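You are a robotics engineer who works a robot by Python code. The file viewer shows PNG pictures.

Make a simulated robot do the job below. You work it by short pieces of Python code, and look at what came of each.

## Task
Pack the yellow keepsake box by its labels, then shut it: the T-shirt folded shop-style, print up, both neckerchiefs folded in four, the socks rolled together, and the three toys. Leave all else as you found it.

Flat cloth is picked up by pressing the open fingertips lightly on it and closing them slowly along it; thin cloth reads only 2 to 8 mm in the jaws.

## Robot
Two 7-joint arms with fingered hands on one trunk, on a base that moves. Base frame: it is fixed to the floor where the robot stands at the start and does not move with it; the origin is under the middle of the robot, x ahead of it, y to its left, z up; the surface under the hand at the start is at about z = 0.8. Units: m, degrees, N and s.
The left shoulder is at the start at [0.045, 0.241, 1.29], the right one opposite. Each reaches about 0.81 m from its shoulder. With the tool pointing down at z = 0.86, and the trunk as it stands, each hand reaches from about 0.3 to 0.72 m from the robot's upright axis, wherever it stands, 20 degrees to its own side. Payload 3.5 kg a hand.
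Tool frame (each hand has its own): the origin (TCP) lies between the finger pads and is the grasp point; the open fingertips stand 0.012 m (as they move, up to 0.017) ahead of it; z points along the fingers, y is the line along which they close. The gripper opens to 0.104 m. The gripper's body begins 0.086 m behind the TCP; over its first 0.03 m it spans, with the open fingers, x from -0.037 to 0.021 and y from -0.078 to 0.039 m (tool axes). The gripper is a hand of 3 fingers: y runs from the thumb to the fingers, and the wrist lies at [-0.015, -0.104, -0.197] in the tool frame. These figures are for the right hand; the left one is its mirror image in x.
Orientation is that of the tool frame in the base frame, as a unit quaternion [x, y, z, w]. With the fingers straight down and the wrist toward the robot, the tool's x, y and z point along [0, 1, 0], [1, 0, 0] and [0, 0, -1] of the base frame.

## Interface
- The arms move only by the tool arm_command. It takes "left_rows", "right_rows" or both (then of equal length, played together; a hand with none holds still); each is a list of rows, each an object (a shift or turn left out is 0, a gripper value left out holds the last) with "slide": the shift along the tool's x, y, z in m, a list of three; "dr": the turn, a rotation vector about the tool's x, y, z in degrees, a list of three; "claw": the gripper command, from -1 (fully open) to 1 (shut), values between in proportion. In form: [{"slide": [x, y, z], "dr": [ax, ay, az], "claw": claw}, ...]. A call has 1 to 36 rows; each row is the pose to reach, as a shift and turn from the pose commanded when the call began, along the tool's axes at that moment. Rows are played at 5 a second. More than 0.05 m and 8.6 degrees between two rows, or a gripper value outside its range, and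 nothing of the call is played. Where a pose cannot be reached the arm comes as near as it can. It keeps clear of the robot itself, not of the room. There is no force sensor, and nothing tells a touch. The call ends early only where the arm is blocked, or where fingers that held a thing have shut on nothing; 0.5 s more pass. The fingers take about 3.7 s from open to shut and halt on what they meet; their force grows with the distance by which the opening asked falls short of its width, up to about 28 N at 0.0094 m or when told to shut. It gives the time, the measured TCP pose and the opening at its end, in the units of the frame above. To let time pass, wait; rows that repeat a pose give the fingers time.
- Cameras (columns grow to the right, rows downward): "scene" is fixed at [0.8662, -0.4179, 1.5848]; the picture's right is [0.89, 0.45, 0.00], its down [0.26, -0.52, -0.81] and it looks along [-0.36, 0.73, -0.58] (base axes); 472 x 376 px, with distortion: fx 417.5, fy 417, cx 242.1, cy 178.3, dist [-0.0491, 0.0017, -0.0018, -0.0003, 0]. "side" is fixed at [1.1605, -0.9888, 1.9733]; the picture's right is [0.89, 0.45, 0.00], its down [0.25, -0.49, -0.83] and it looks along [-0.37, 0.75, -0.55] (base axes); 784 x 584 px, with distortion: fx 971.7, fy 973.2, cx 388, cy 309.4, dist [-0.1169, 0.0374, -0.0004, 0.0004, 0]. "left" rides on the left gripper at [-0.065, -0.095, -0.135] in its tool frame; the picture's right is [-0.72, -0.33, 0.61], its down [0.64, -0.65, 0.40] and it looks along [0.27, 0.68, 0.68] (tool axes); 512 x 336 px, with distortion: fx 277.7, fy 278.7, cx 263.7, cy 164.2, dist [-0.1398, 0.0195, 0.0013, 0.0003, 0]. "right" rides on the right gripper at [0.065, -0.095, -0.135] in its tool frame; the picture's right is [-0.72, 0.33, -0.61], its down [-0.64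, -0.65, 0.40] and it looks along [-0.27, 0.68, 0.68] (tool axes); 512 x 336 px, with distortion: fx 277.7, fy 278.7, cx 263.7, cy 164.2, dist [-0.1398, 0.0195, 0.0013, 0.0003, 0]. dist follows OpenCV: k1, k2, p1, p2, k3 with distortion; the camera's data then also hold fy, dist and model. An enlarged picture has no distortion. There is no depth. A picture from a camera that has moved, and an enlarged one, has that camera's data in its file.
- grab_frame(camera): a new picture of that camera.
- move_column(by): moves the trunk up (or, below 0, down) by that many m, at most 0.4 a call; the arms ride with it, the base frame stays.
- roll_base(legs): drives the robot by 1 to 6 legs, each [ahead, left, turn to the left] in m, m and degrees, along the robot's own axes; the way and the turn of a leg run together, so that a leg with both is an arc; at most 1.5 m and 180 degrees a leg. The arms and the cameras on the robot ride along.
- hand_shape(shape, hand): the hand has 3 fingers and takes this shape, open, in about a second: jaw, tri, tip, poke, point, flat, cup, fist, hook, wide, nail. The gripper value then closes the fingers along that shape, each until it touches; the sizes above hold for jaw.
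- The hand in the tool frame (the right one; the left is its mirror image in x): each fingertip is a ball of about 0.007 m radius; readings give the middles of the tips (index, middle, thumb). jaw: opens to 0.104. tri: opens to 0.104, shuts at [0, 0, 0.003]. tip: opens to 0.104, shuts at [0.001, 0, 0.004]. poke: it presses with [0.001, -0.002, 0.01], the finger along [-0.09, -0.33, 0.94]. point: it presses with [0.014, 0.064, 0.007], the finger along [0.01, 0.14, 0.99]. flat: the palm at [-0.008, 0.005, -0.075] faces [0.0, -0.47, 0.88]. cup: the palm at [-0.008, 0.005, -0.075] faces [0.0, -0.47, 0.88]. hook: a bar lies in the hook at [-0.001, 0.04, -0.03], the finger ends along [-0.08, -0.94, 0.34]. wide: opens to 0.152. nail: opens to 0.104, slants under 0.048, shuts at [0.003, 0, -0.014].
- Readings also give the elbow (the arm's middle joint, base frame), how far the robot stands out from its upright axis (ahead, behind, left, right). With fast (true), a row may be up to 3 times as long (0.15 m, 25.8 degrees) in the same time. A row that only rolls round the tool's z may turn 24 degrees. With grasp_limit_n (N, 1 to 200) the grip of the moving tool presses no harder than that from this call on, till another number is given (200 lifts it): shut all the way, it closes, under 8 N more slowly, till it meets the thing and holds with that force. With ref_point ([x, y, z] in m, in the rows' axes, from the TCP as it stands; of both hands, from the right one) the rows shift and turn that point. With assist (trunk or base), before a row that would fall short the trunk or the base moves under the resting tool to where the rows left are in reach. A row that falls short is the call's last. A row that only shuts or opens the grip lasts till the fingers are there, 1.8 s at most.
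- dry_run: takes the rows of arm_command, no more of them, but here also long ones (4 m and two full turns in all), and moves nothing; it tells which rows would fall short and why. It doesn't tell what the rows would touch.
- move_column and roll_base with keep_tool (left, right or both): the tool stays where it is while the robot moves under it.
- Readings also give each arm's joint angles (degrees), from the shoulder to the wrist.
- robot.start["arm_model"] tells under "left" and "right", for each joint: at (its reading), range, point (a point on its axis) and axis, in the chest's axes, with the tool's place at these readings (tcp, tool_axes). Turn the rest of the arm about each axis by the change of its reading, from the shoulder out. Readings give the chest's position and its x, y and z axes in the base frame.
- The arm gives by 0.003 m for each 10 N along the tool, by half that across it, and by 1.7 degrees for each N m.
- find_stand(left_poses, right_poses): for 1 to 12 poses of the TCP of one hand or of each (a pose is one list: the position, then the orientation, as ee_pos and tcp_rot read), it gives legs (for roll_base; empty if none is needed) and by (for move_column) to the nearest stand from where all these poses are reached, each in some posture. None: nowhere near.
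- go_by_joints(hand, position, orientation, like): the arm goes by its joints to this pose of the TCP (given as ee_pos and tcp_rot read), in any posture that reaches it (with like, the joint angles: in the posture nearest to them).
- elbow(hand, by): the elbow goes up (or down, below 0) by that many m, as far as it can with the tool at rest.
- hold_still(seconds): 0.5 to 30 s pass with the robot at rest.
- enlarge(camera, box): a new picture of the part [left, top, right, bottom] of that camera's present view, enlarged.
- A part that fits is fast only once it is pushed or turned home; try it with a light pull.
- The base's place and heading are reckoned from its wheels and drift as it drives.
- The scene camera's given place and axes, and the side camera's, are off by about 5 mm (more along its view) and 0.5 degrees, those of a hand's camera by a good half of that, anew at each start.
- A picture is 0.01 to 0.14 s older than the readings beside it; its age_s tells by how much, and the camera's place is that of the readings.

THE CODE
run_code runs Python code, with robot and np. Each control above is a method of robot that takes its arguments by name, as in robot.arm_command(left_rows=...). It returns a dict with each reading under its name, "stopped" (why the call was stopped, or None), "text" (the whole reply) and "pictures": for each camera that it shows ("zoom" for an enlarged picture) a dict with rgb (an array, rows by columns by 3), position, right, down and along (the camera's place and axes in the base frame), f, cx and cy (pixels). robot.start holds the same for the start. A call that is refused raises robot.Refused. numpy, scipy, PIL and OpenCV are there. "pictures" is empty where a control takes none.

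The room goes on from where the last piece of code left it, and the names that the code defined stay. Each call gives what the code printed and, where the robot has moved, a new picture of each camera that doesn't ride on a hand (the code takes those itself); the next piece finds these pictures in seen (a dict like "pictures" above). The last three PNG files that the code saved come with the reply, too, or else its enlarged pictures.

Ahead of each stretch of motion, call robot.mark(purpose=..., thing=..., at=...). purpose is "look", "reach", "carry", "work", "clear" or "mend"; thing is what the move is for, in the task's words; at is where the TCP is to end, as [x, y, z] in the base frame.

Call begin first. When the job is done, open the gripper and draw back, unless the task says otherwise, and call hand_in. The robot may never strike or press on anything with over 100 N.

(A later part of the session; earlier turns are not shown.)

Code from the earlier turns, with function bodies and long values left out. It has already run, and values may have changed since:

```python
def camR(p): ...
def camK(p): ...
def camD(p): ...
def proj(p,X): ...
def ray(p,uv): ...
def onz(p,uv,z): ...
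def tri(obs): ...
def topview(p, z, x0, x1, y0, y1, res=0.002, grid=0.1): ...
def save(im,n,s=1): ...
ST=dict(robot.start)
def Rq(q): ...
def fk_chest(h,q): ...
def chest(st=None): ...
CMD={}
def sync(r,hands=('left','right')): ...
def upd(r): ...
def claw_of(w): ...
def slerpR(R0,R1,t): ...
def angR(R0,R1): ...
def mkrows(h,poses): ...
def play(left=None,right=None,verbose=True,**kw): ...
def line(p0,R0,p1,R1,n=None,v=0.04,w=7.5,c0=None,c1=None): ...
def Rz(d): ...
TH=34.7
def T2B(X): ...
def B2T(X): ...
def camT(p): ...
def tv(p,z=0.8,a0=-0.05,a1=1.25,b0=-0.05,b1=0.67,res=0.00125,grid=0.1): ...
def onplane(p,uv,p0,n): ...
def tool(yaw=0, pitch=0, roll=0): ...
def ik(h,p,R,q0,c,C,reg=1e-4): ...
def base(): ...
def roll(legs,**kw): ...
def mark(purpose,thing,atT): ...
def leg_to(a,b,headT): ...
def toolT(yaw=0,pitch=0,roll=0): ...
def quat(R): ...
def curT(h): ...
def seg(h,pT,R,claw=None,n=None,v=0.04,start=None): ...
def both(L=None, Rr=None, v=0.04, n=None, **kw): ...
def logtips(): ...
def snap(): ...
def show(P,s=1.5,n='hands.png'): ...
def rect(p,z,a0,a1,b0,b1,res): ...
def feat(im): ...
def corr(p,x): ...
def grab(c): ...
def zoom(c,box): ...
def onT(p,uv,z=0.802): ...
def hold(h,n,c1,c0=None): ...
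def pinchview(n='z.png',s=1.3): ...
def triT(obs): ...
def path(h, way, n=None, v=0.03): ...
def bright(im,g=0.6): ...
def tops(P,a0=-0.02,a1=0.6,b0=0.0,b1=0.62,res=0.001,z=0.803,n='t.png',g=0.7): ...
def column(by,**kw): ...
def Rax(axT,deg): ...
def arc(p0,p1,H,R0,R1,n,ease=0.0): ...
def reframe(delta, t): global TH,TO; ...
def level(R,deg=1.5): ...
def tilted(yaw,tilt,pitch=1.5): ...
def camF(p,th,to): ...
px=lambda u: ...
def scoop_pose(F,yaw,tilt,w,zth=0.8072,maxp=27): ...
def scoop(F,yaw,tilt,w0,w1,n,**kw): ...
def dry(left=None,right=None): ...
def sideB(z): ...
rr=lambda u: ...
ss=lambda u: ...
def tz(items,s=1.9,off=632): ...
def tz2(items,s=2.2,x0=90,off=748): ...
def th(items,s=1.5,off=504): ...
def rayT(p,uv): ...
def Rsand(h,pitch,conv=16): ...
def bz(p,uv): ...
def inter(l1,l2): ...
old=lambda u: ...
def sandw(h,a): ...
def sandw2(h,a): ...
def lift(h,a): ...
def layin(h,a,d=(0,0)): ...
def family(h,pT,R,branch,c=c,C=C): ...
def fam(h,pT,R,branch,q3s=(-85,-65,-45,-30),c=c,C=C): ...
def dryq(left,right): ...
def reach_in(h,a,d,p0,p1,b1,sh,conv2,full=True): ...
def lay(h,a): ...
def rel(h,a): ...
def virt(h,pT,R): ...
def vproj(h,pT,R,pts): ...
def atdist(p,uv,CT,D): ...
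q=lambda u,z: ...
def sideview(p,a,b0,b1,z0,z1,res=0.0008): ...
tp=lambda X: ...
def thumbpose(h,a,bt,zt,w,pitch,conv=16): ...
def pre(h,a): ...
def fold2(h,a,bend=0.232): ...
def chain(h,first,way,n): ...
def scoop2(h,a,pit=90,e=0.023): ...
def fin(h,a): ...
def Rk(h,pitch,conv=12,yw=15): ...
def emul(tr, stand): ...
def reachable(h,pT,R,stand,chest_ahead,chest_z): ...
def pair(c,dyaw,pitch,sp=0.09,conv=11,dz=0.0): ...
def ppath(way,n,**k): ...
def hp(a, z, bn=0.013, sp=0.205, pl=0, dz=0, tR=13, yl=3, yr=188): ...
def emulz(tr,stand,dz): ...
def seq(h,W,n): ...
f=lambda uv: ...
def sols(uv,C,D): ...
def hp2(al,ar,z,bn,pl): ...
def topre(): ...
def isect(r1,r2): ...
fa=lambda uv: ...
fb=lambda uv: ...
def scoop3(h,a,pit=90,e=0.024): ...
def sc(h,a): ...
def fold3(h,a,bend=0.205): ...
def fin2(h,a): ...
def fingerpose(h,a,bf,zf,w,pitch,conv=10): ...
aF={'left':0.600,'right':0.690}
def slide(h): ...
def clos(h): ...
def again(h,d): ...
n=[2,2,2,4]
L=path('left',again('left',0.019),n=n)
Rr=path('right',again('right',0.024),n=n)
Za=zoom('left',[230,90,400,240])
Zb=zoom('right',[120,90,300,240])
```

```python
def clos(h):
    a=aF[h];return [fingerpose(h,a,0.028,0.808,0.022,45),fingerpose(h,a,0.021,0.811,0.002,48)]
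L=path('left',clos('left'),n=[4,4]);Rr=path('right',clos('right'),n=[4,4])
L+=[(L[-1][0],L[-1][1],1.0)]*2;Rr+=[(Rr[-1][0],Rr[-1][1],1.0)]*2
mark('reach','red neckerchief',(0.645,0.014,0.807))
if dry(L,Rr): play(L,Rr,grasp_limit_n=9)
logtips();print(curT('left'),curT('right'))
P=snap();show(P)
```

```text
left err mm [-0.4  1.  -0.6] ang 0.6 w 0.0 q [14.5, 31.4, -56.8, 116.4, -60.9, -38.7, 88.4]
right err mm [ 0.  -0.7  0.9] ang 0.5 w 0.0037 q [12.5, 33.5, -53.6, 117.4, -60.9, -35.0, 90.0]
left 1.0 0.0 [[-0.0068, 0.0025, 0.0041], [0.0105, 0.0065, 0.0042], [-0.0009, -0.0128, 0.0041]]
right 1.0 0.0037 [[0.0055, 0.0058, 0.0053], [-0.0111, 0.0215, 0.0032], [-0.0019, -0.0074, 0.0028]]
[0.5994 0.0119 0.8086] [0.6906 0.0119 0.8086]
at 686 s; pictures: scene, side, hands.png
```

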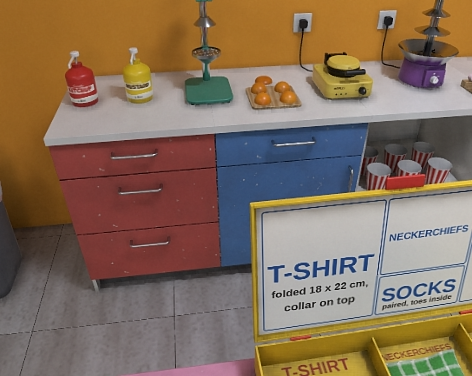

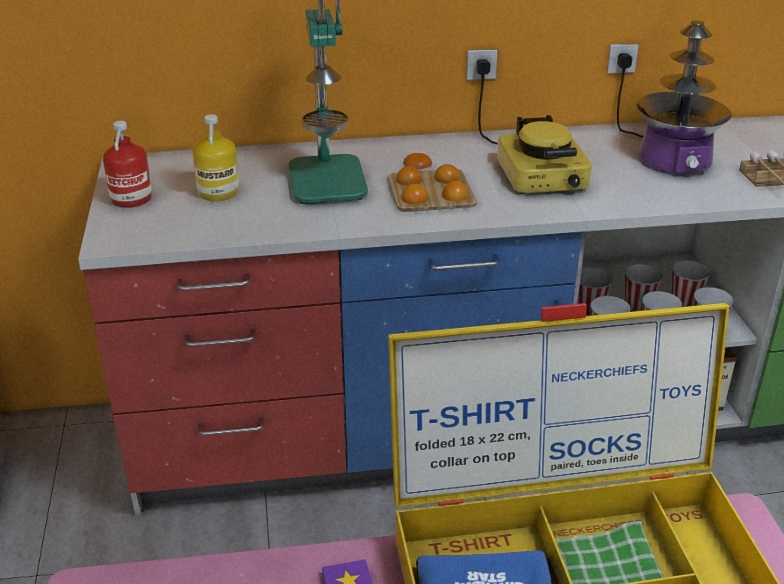

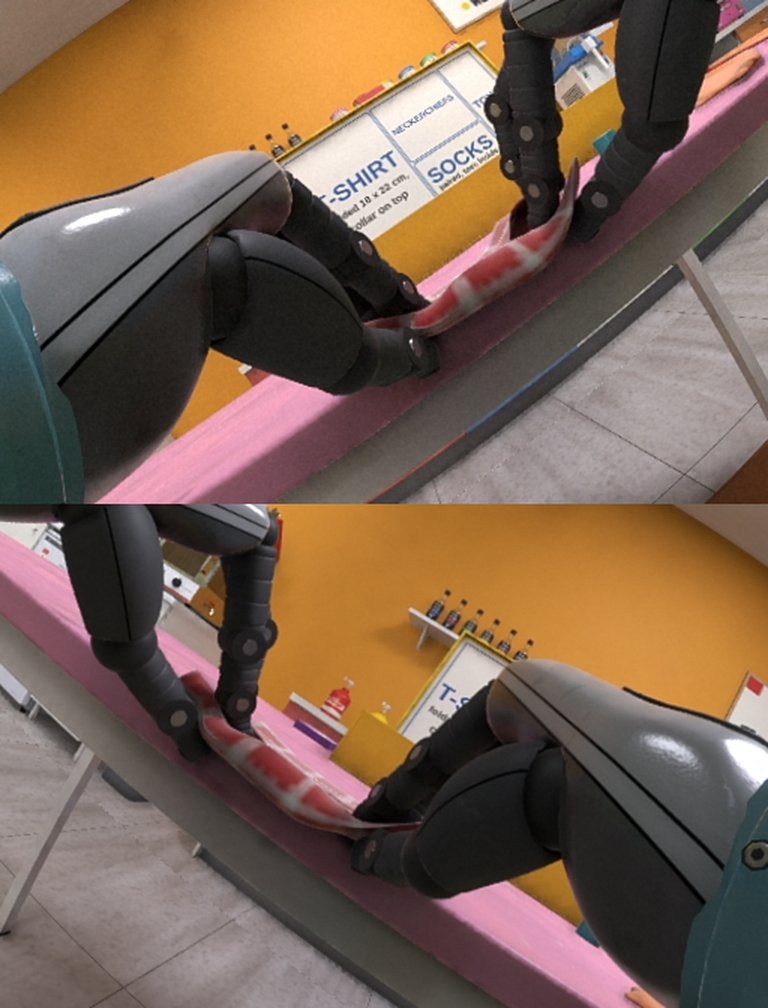

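```python
STD=(0.728,-0.215,84)
w=pair((0.90,0.53,1.05),0,20,sp=0.091,conv=10)
fl=emul([(T2B(w['left'][0]),w['left'][1],None)],STD)[0];fr=emul([(T2B(w['right'][0]),w['right'][1],None)],STD)[0]
print(B2T(fl[0]),B2T(fr[0]))
W=[pair(*x,sp=0.091,conv=10) for x in(((0.645,0.014,0.83),0,46),((0.645,0.045,0.865),0,36),((0.647,0.11,0.92),0,24),((0.66,0.18,0.985),1,18))]
n=[2,3,4,4,5]
L=path('left',[x['left'] for x in W]+[(B2T(fl[0]),fl[1])],n=n);Rr=path('right',[x['right'] for x in W]+[(B2T(fr[0]),fr[1])],n=n)
mark('carry','red neckerchief',(B2T(fl[0])+B2T(fr[0]))/2)
if dry(L,Rr): play(L,Rr)
P=snap();show(P)
```

```text
[0.6841 0.3057 1.05  ] [0.7747 0.3148 1.05  ]
left err mm [ 0.9 -0.2  0.5] ang 0.3 w 0.0 q [92.1, -4.6, -54.9, 45.5, 33.0, -55.4, 39.0]
right err mm [-0.6 -0.7 -0.2] ang 0.3 w 0.0044 q [88.9, 19.0, -48.4, 52.2, 64.8, -54.2, 1.7]
at 691 s; pictures: scene, side, hands.png
```

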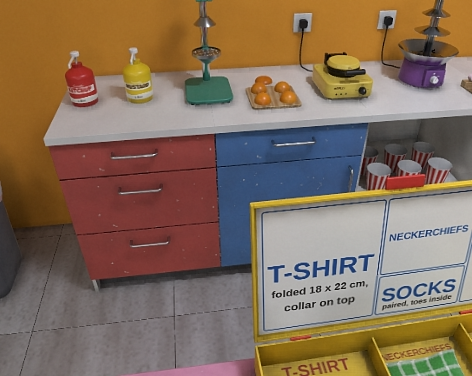

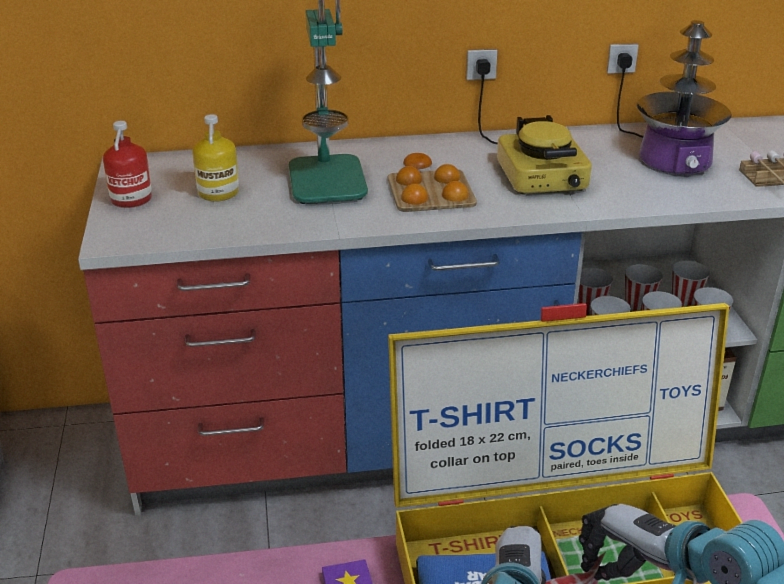

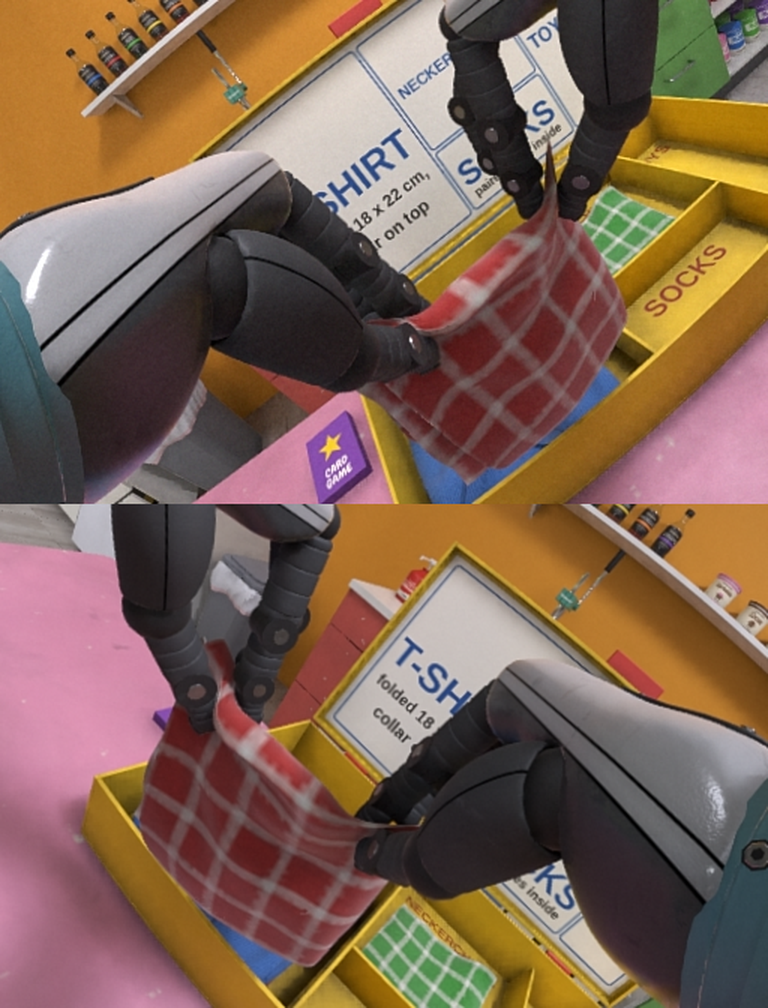

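```python
mark('carry','red neckerchief',(0.90,0.53,1.05))
r=roll([leg_to(*STD)])
print(curT('left'),curT('right'),ST['left_gripper_width'],ST['right_gripper_width'])
P=snap();show(P)
A=np.hstack([tv(P[c],0.804,0.75,1.05,0.38,0.66,0.0006,0.05) for c in('left','right')]);save(A,'t.png')
Zs=zoom('side',[540,400,700,560]);save(bright(Zs['rgb'],0.7),'a.png',1.3)
```

```text
stopped None base T [ 0.7292 -0.2256] head T 83.9
[0.8544 0.5202 1.0495] [0.944  0.5205 1.0491] 0.0 0.0044
at 696 s; pictures: scene, side, hands.png, t.png, a.png
```

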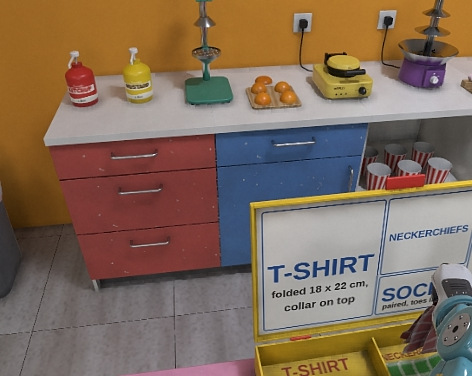

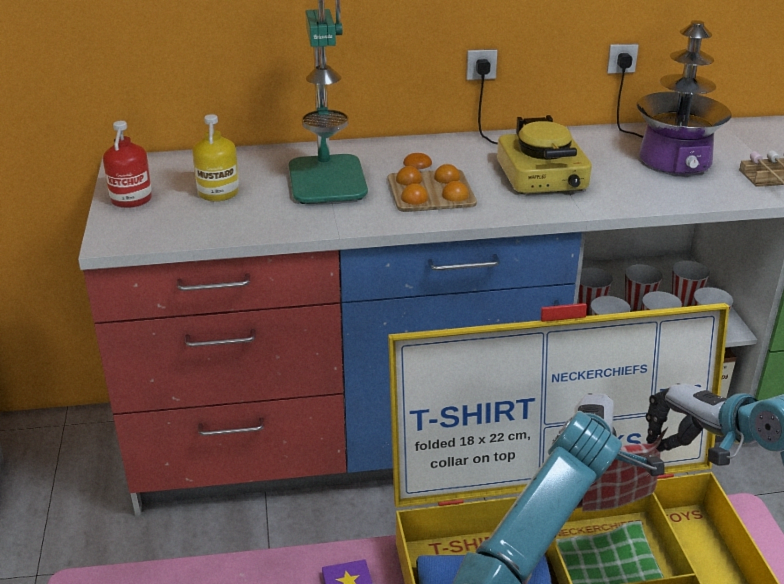

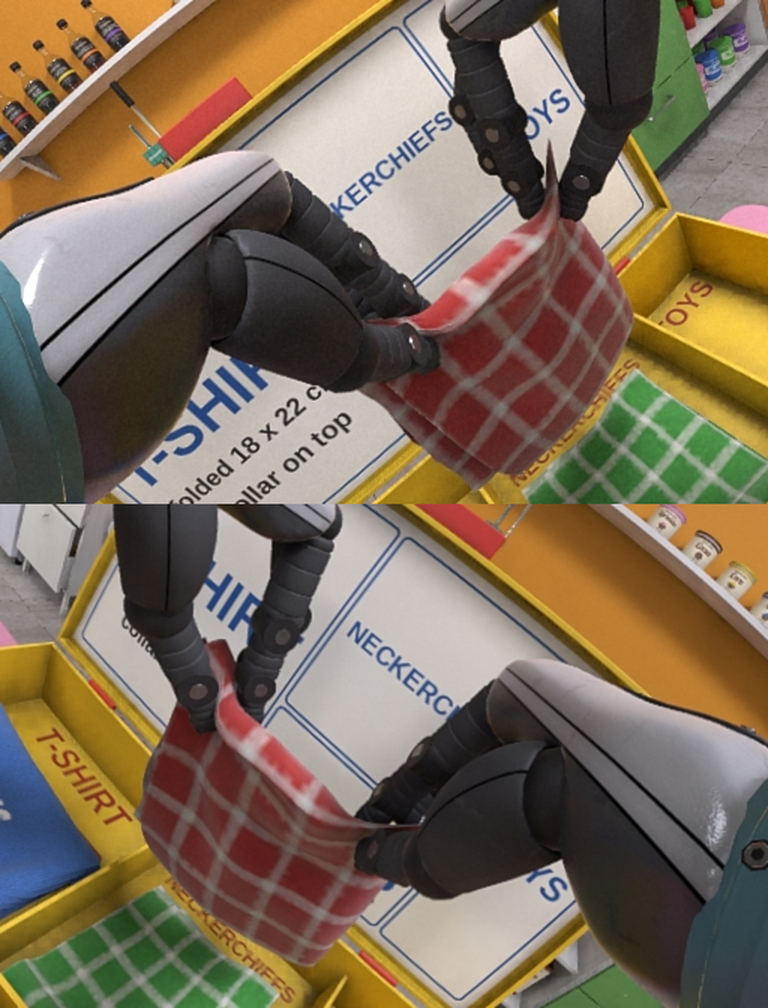

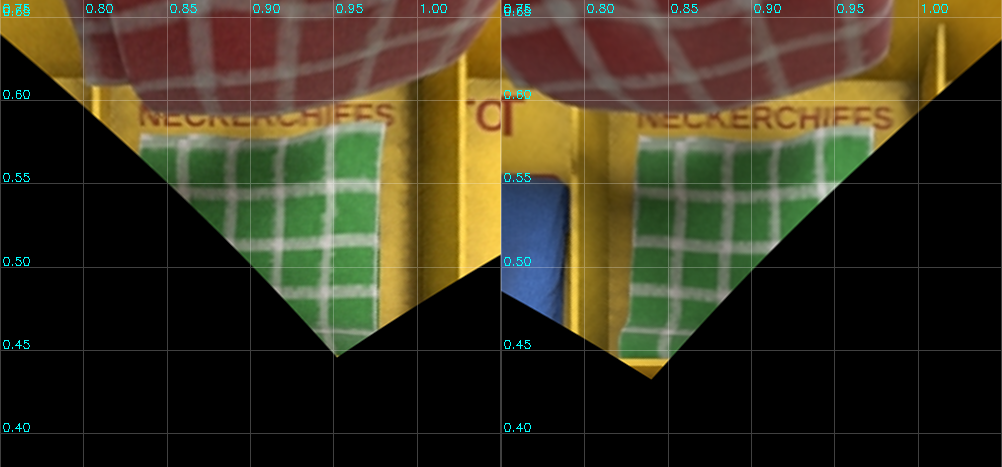

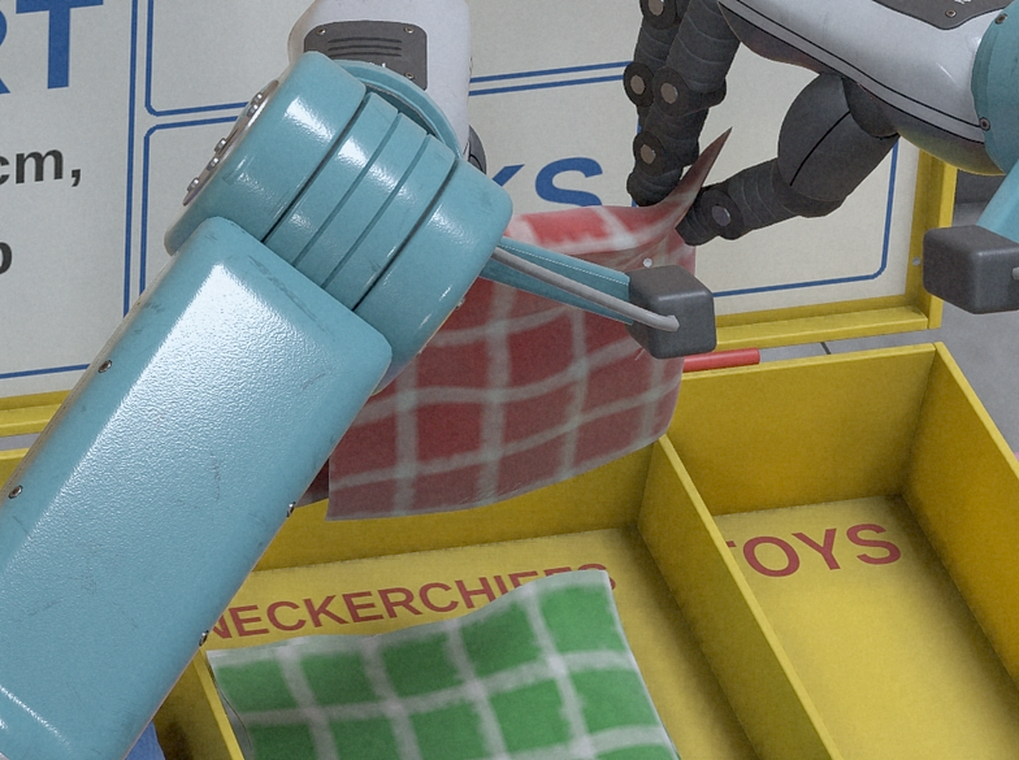

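```python
mark('carry','red neckerchief',(0.905,0.503,0.855))
r=column(-0.07,keep_tool='both')
way=[((0.905,0.56,1.02),0,24),((0.905,0.59,0.945),0,28),((0.905,0.572,0.915),0,24),((0.905,0.538,0.88),0,18),((0.905,0.506,0.854),0,13)]
L,Rr=ppath(way,[3,4,2,3,3],sp=0.091,conv=10)
if dry(L,Rr): play(L,Rr)
P=snap();show(P)
A=np.hstack([tv(P[c],0.812,0.75,1.05,0.38,0.66,0.0006,0.05) for c in('left','right')]);save(A,'t.png')
Zs=zoom('side',[540,460,700,584]);save(bright(Zs['rgb'],0.7),'a.png',1.0)
```

```text
stopped None chest [ 0.7398 -0.1332  1.0797] [-0.4864  0.8371 -0.2503] [-0.174, 0.58] [0.82, 0.24, 0.3, 0.41]
left err mm [ 0.3 -0.4 -1. ] ang 0.2 w 0.0 q [93.9, 1.6, -82.2, 53.8, 43.6, -48.8, 58.1]
right err mm [-0.4 -0.7 -1.5] ang 0.3 w 0.0044 q [78.6, 23.4, -48.8, 63.0, 59.2, -52.7, 6.3]
at 702 s; pictures: scene, side, hands.png, t.png, a.png
```

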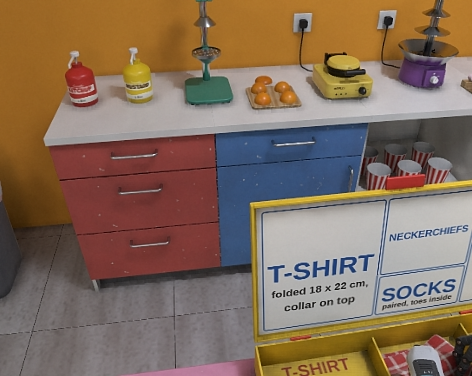

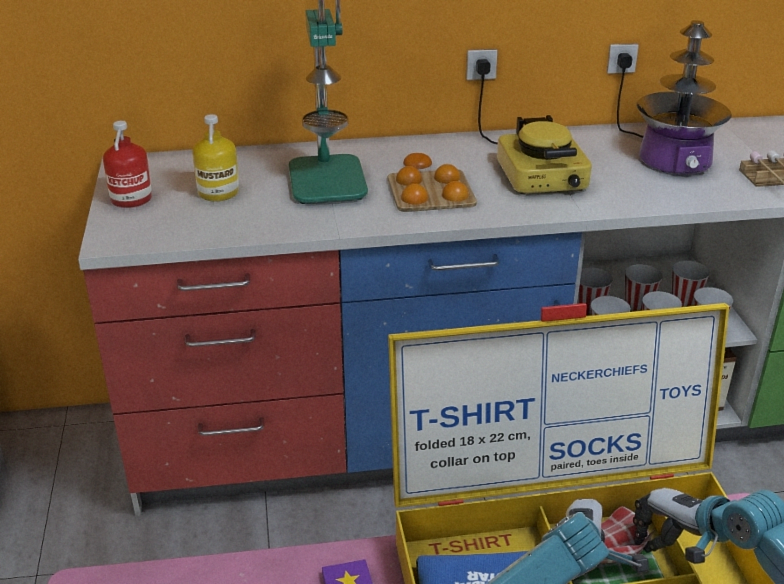

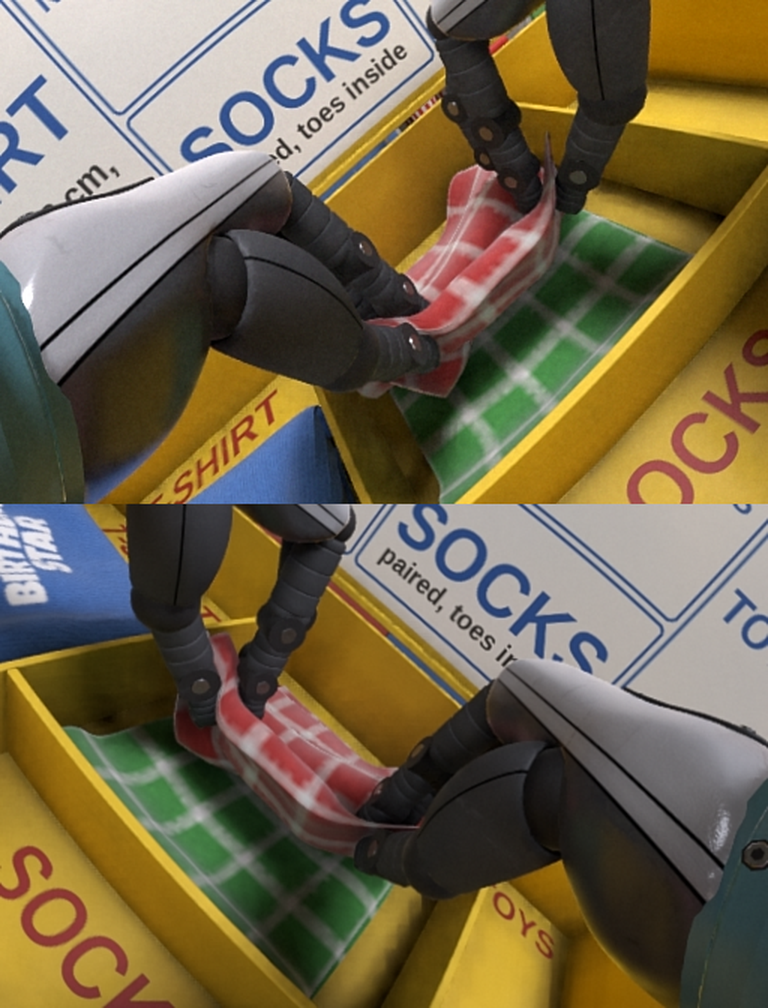

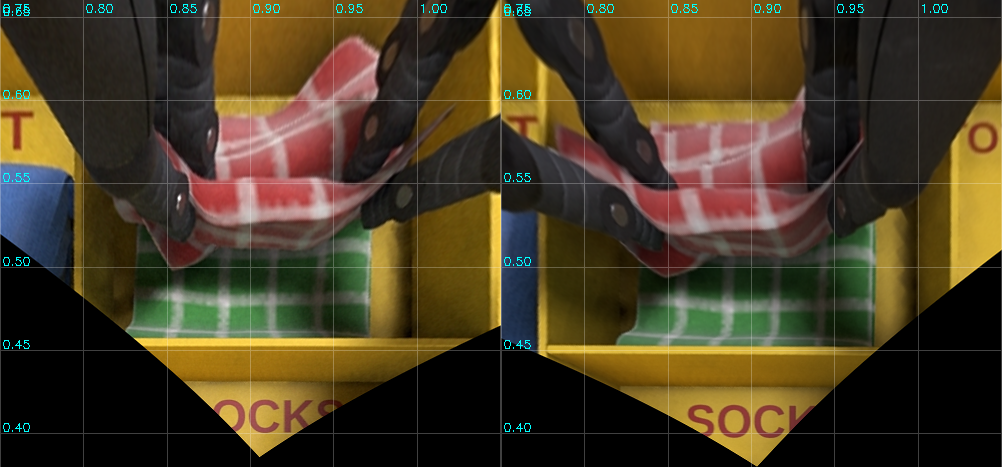

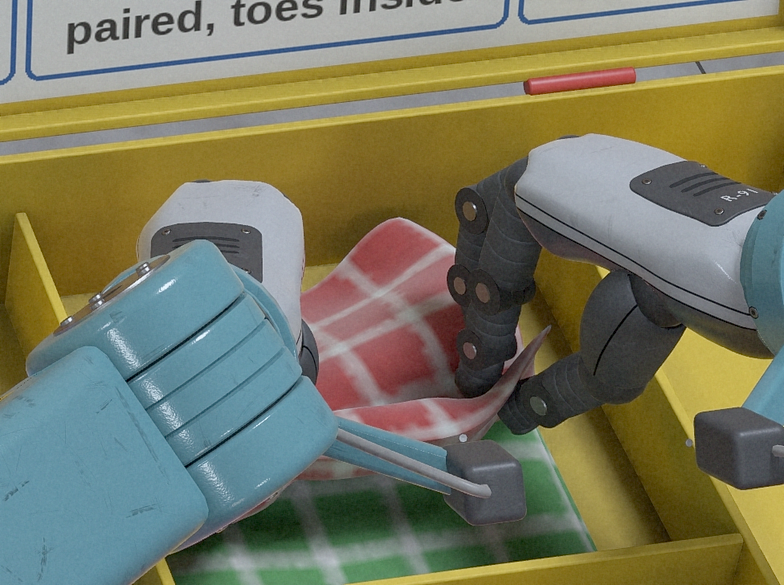

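```python
mark('carry','red neckerchief',(0.905,0.488,0.848))
L,Rr=ppath([((0.905,0.489,0.848),0,14)],[3],sp=0.092,conv=10)
if dry(L,Rr): play(L,Rr)
mark('clear','red neckerchief',(0.905,0.43,0.96))
c=claw_of(0.024)
L=[(CMD['left'][0],CMD['left'][1],c)]*2;Rr=[(CMD['right'][0],CMD['right'][1],c)]*2
W=[pair(*w,sp=s,conv=10) for w,s in ((((0.905,0.483,0.866),0,14),0.094),(((0.905,0.455,0.89),0,12),0.10),(((0.905,0.43,0.96),0,10),0.125))]
L+=chain('left',L,[w['left']+(c,) for w in W],[2,2,2]);Rr+=chain('right',Rr,[w['right']+(c,) for w in W],[2,2,2])
if dry(L,Rr): play(L,Rr)
P=snap();show(P)
A=np.hstack([tv(P[c],0.815,0.75,1.05,0.38,0.66,0.0006,0.05) for c in('left','right')]);save(A,'t.png')
Zs=zoom('side',[540,460,700,584]);save(bright(Zs['rgb'],0.7),'a.png',1.0)
```

```text
left err mm [ 1.2 -0.1 -0.8] ang 0.3 w 0.0 q [92.4, 4.5, -82.8, 61.8, 38.7, -51.3, 64.0]
right err mm [-0.4 -0.6 -1.2] ang 0.4 w 0.0044 q [75.3, 26.6, -48.4, 70.3, 57.4, -52.6, 10.1]
left err mm [-0.6 -0.4 -0.4] ang 0.2 w 0.0233 q [103.4, 11.6, -77.8, 81.2, 50.4, -70.2, 65.6]
right err mm [-0.3  0.3 -0.9] ang 0.2 w 0.0248 q [84.0, 35.4, -46.2, 87.2, 62.9, -71.8, 20.5]
at 707 s; pictures: scene, side, hands.png, t.png, a.png
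```

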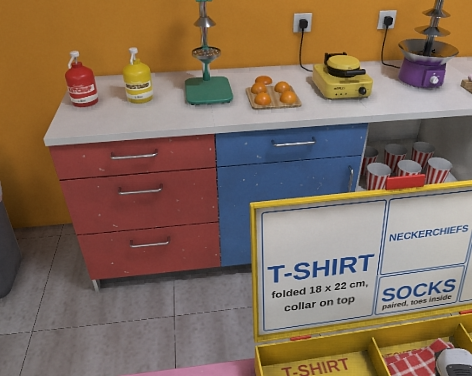

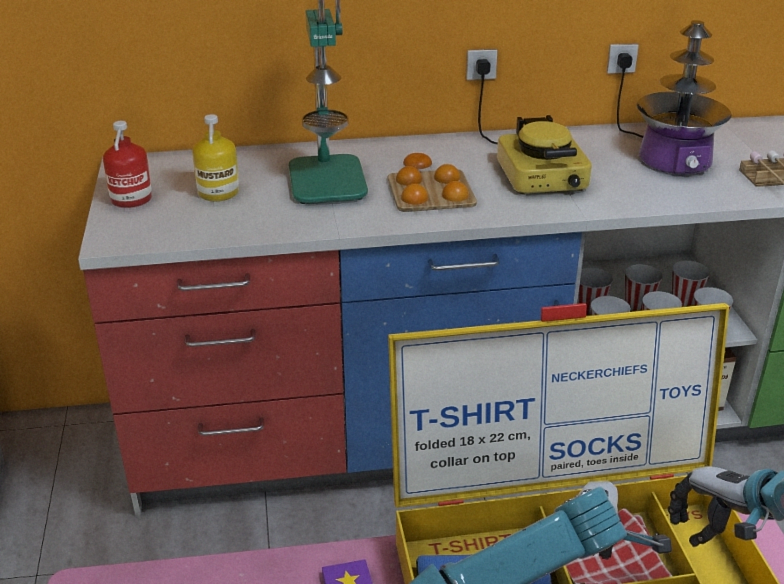

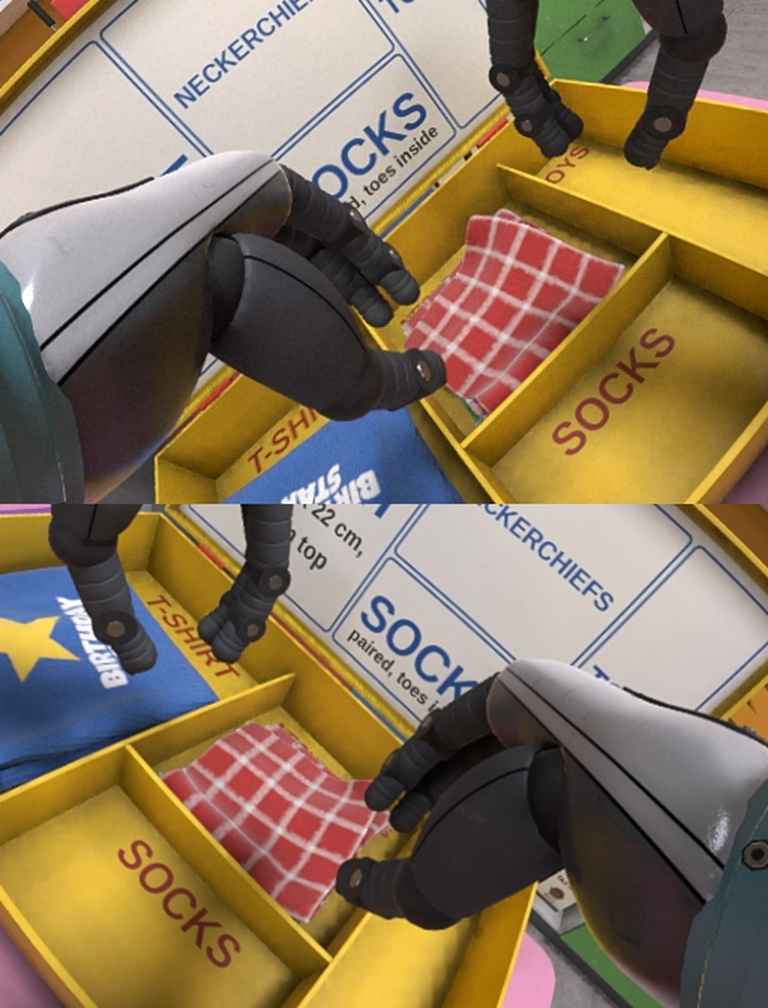

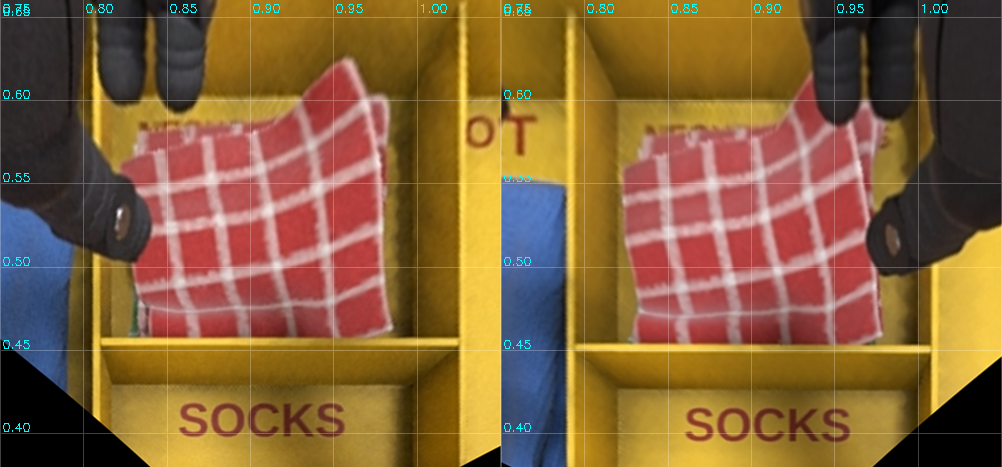

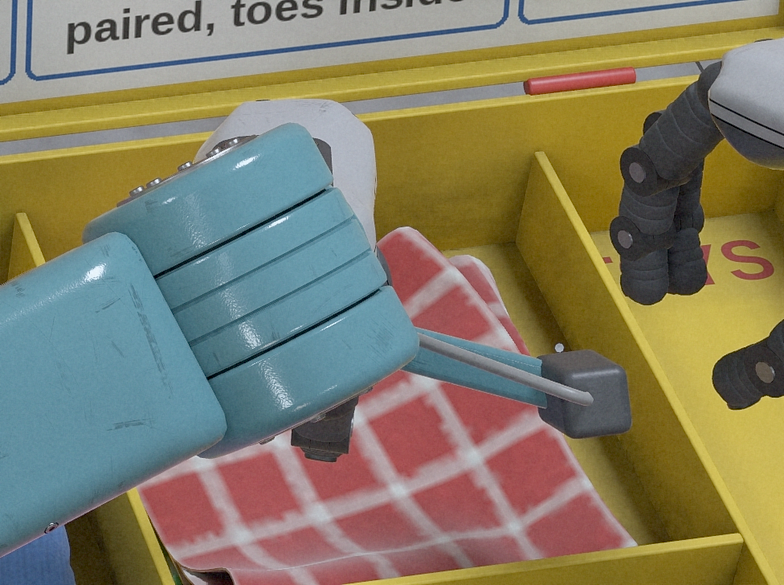

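```python
mark('work','red neckerchief',(0.952,0.562,0.83))
R=Rk('right',14,8);c=claw_of(0.02)
Rr=path('right',[((0.953,0.552,0.895),R,c),((0.952,0.563,0.83),R,c),((0.952,0.563,0.829),R,c),((0.953,0.56,0.875),R,c),((0.975,0.43,0.96),Rk('right',10,10),c)],n=[4,4,3,2,4])
if dry(None,Rr): play(None,Rr)
P=snap();show(P)
A=np.hstack([tv(P[c],0.815,0.75,1.05,0.38,0.66,0.0006,0.05) for c in('left','right')]);save(A,'t.png')
```

```text
right err mm [ 0.3 -0.2 -0.9] ang 0.1 w 0.0192 q [83.6, 36.1, -45.3, 87.0, 63.6, -71.9, 19.3]
at 711 s; pictures: scene, side, hands.png, t.png
```

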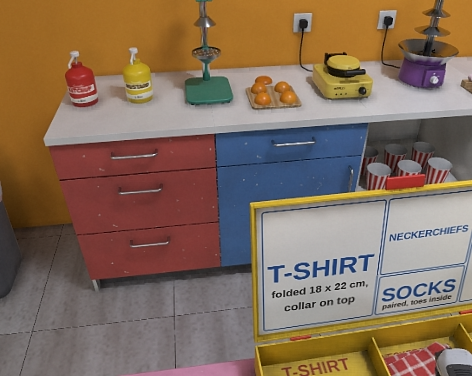

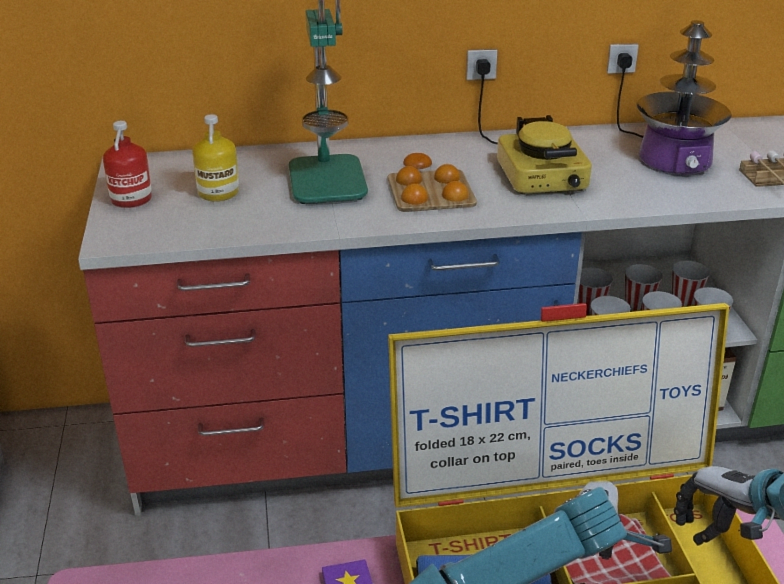

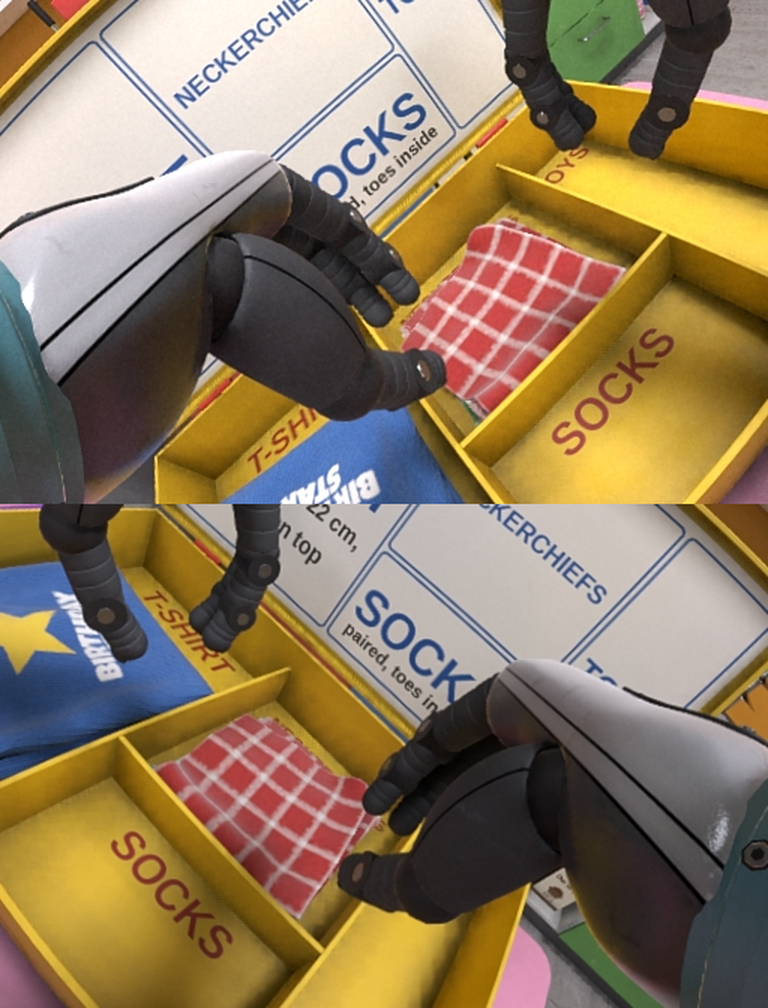

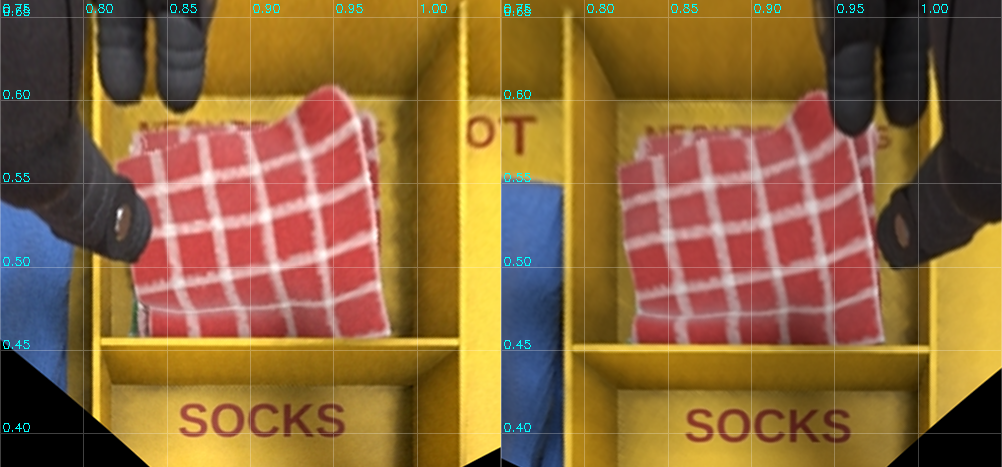

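```python
mark('reach','socks',(1.08,0.18,0.93))
r=column(0.11)
r=roll([leg_to(0.722,-0.29,70)])
print(curT('left'),curT('right'))
c=claw_of(0.06)
L=path('left',[((0.96,0.05,0.93),toolT(45,5,0),c)],n=[10]);Rr=path('right',[((1.19,0.24,0.94),toolT(90,0,0),c)],n=[10])
if dry(L,Rr): play(L,Rr)
P=snap();show(P);tops(P,0.82,1.26,-0.02,0.36,0.0007,z=0.804)
```

```text
stopped None chest [ 0.7357 -0.1721  1.1899] [-0.4974  0.856  -0.1408] [-0.284, 0.47] [0.73, 0.24, 0.3, 0.43]
stopped None base T [ 0.7206 -0.2883] head T 69.6
[0.9934 0.3145 1.07  ] [1.1221 0.2821 1.0696]
left err mm [ 0.8 -0.1  0. ] ang 0.2 w 0.0592 q [58.4, 0.3, -72.2, 113.4, 15.2, -100.3, 59.7]
right err mm [ 0.4  0.3 -0.7] ang 0.2 w 0.0607 q [65.5, 30.8, -37.8, 71.8, 50.8, -71.9, 0.6]
at 717 s; pictures: scene, side, hands.png, t.png
```

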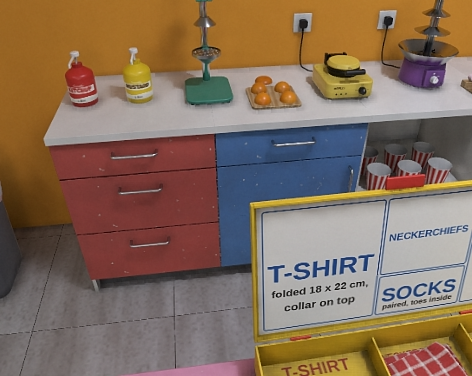

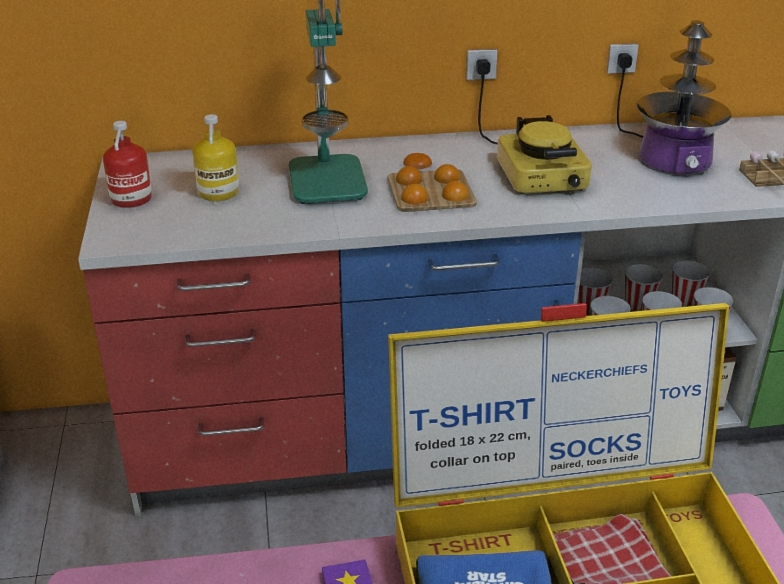

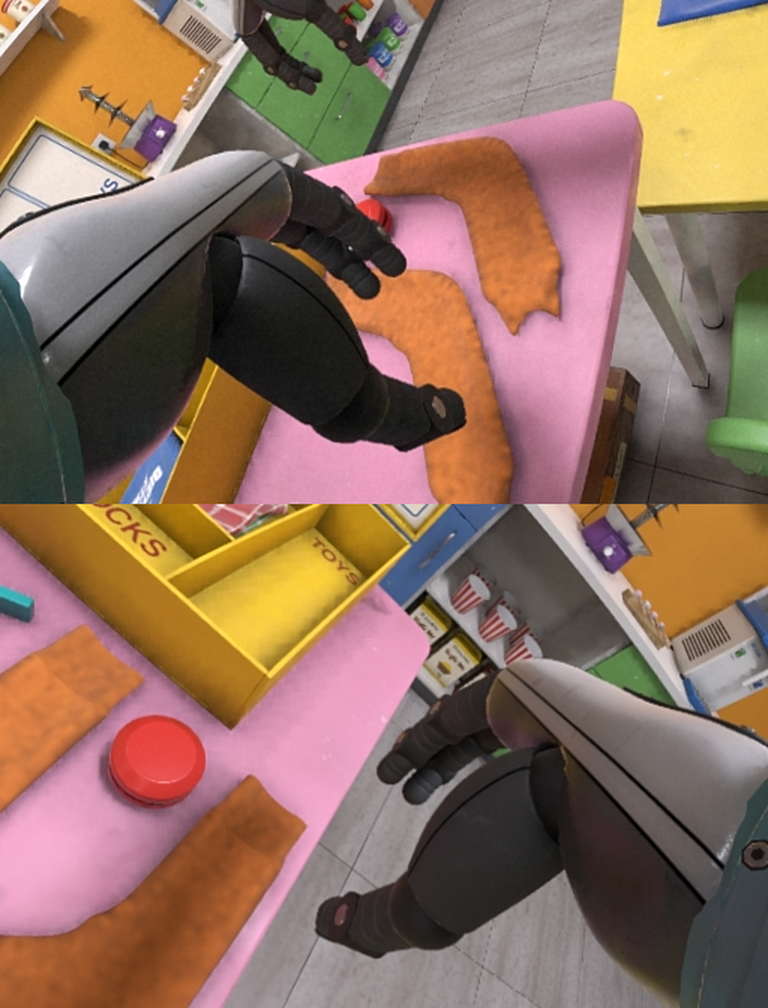

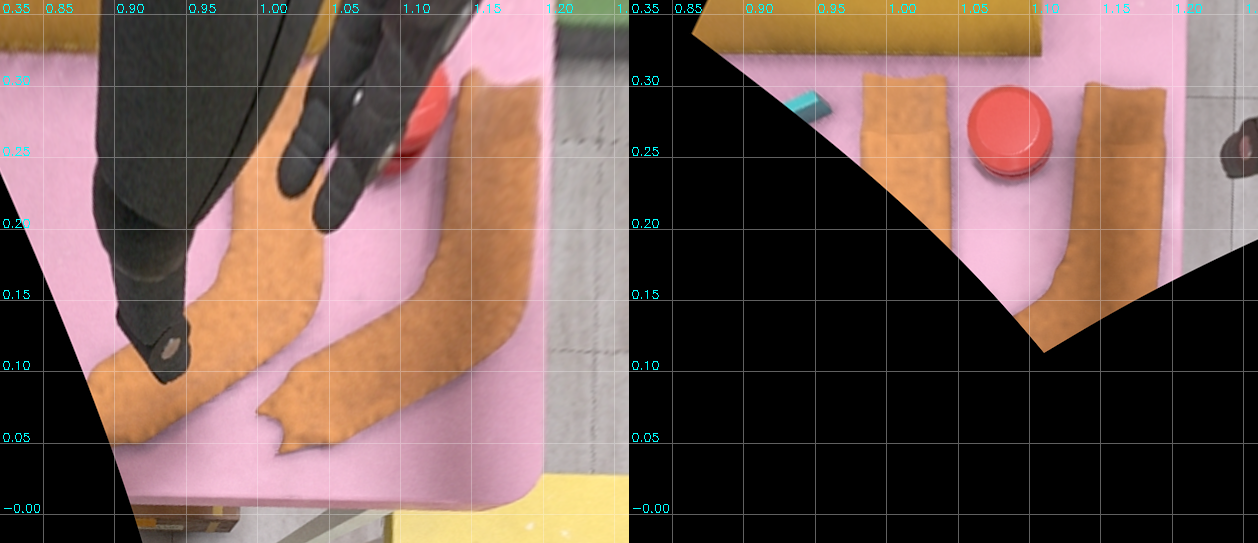

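```python
Za=zoom('left',[290,140,400,240]);Zb=zoom('right',[90,160,230,280]);save(bright(np.hstack([Za['rgb'],Zb['rgb']]),0.7),'a.png',1.5)
Zc=zoom('left',[230,80,370,160]);save(bright(Zc['rgb'],0.7),'b.png',1.8)
th([('cuffL',(366,192),(249,774)),('cuffR',(384,155),(306,826))])
```

```text
cuffL [1.14  0.298 0.809] [0.0014 0.0014]
cuffR [1.196 0.296 0.806] [0.0007 0.0007]
at 717 s; pictures: a.png, b.png
```

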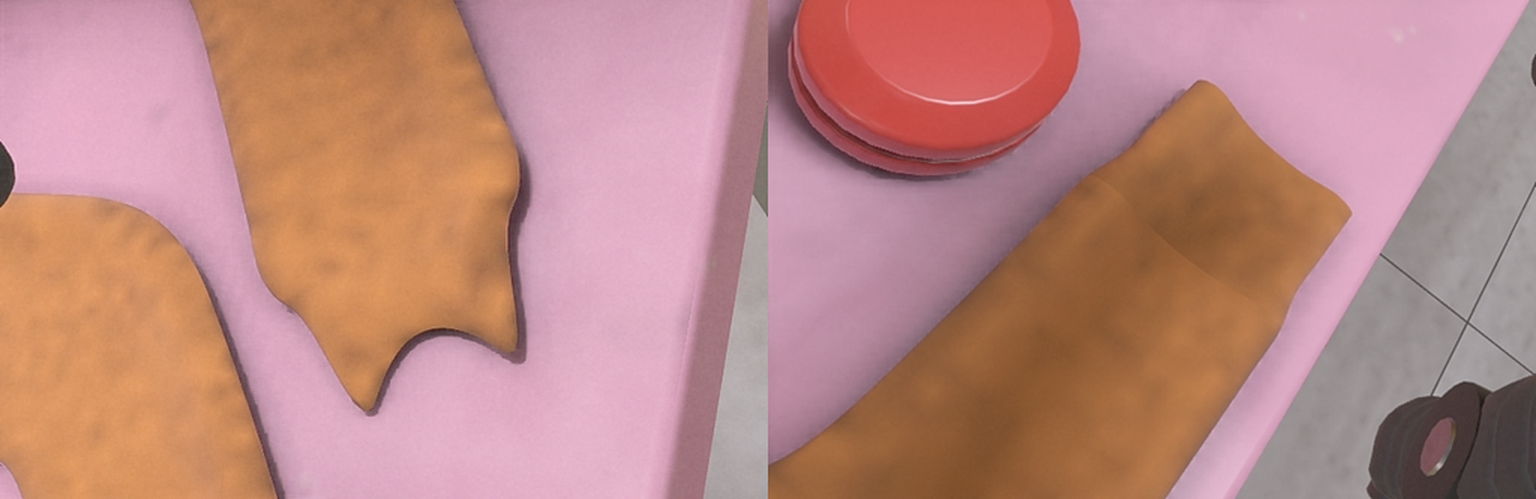

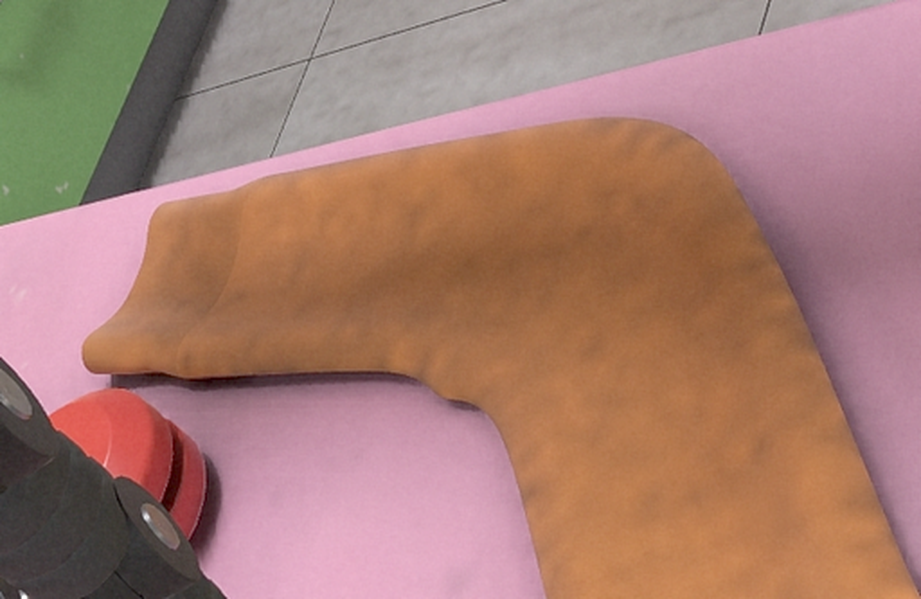

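```python
mark('reach','socks',(1.035,0.074,0.85))
c=claw_of(0.054)
L=path('left',[((0.80,0.085,0.885),toolT(45,0,0),c)],n=[6]);L+=[L[-1]]*4
Rr=path('right',[((1.14,0.17,0.92),toolT(65,0,0),c),((1.035,0.074,0.86),toolT(29,2,0),c)],n=[4,6])
R2=chain('right',Rr,[((1.035,0.074,0.8115),toolT(29,2,0),c)],[3])
if dry(L,Rr+R2): play(L,Rr)
P=snap();show(P);tops(P,0.82,1.26,-0.02,0.36,0.0007,z=0.804)
```

```text
left err mm [ 0.3  0.7 -0.3] ang 0.3 w 0.054 q [49.5, 32.3, -67.5, 135.5, 22.6, -92.6, 56.6]
right err mm [-0.5  0.1  0. ] ang 0.3 w 0.0544 q [63.4, 32.3, -79.5, 119.2, 24.7, -114.8, 113.0]
at 720 s; pictures: scene, side, hands.png, t.png
```

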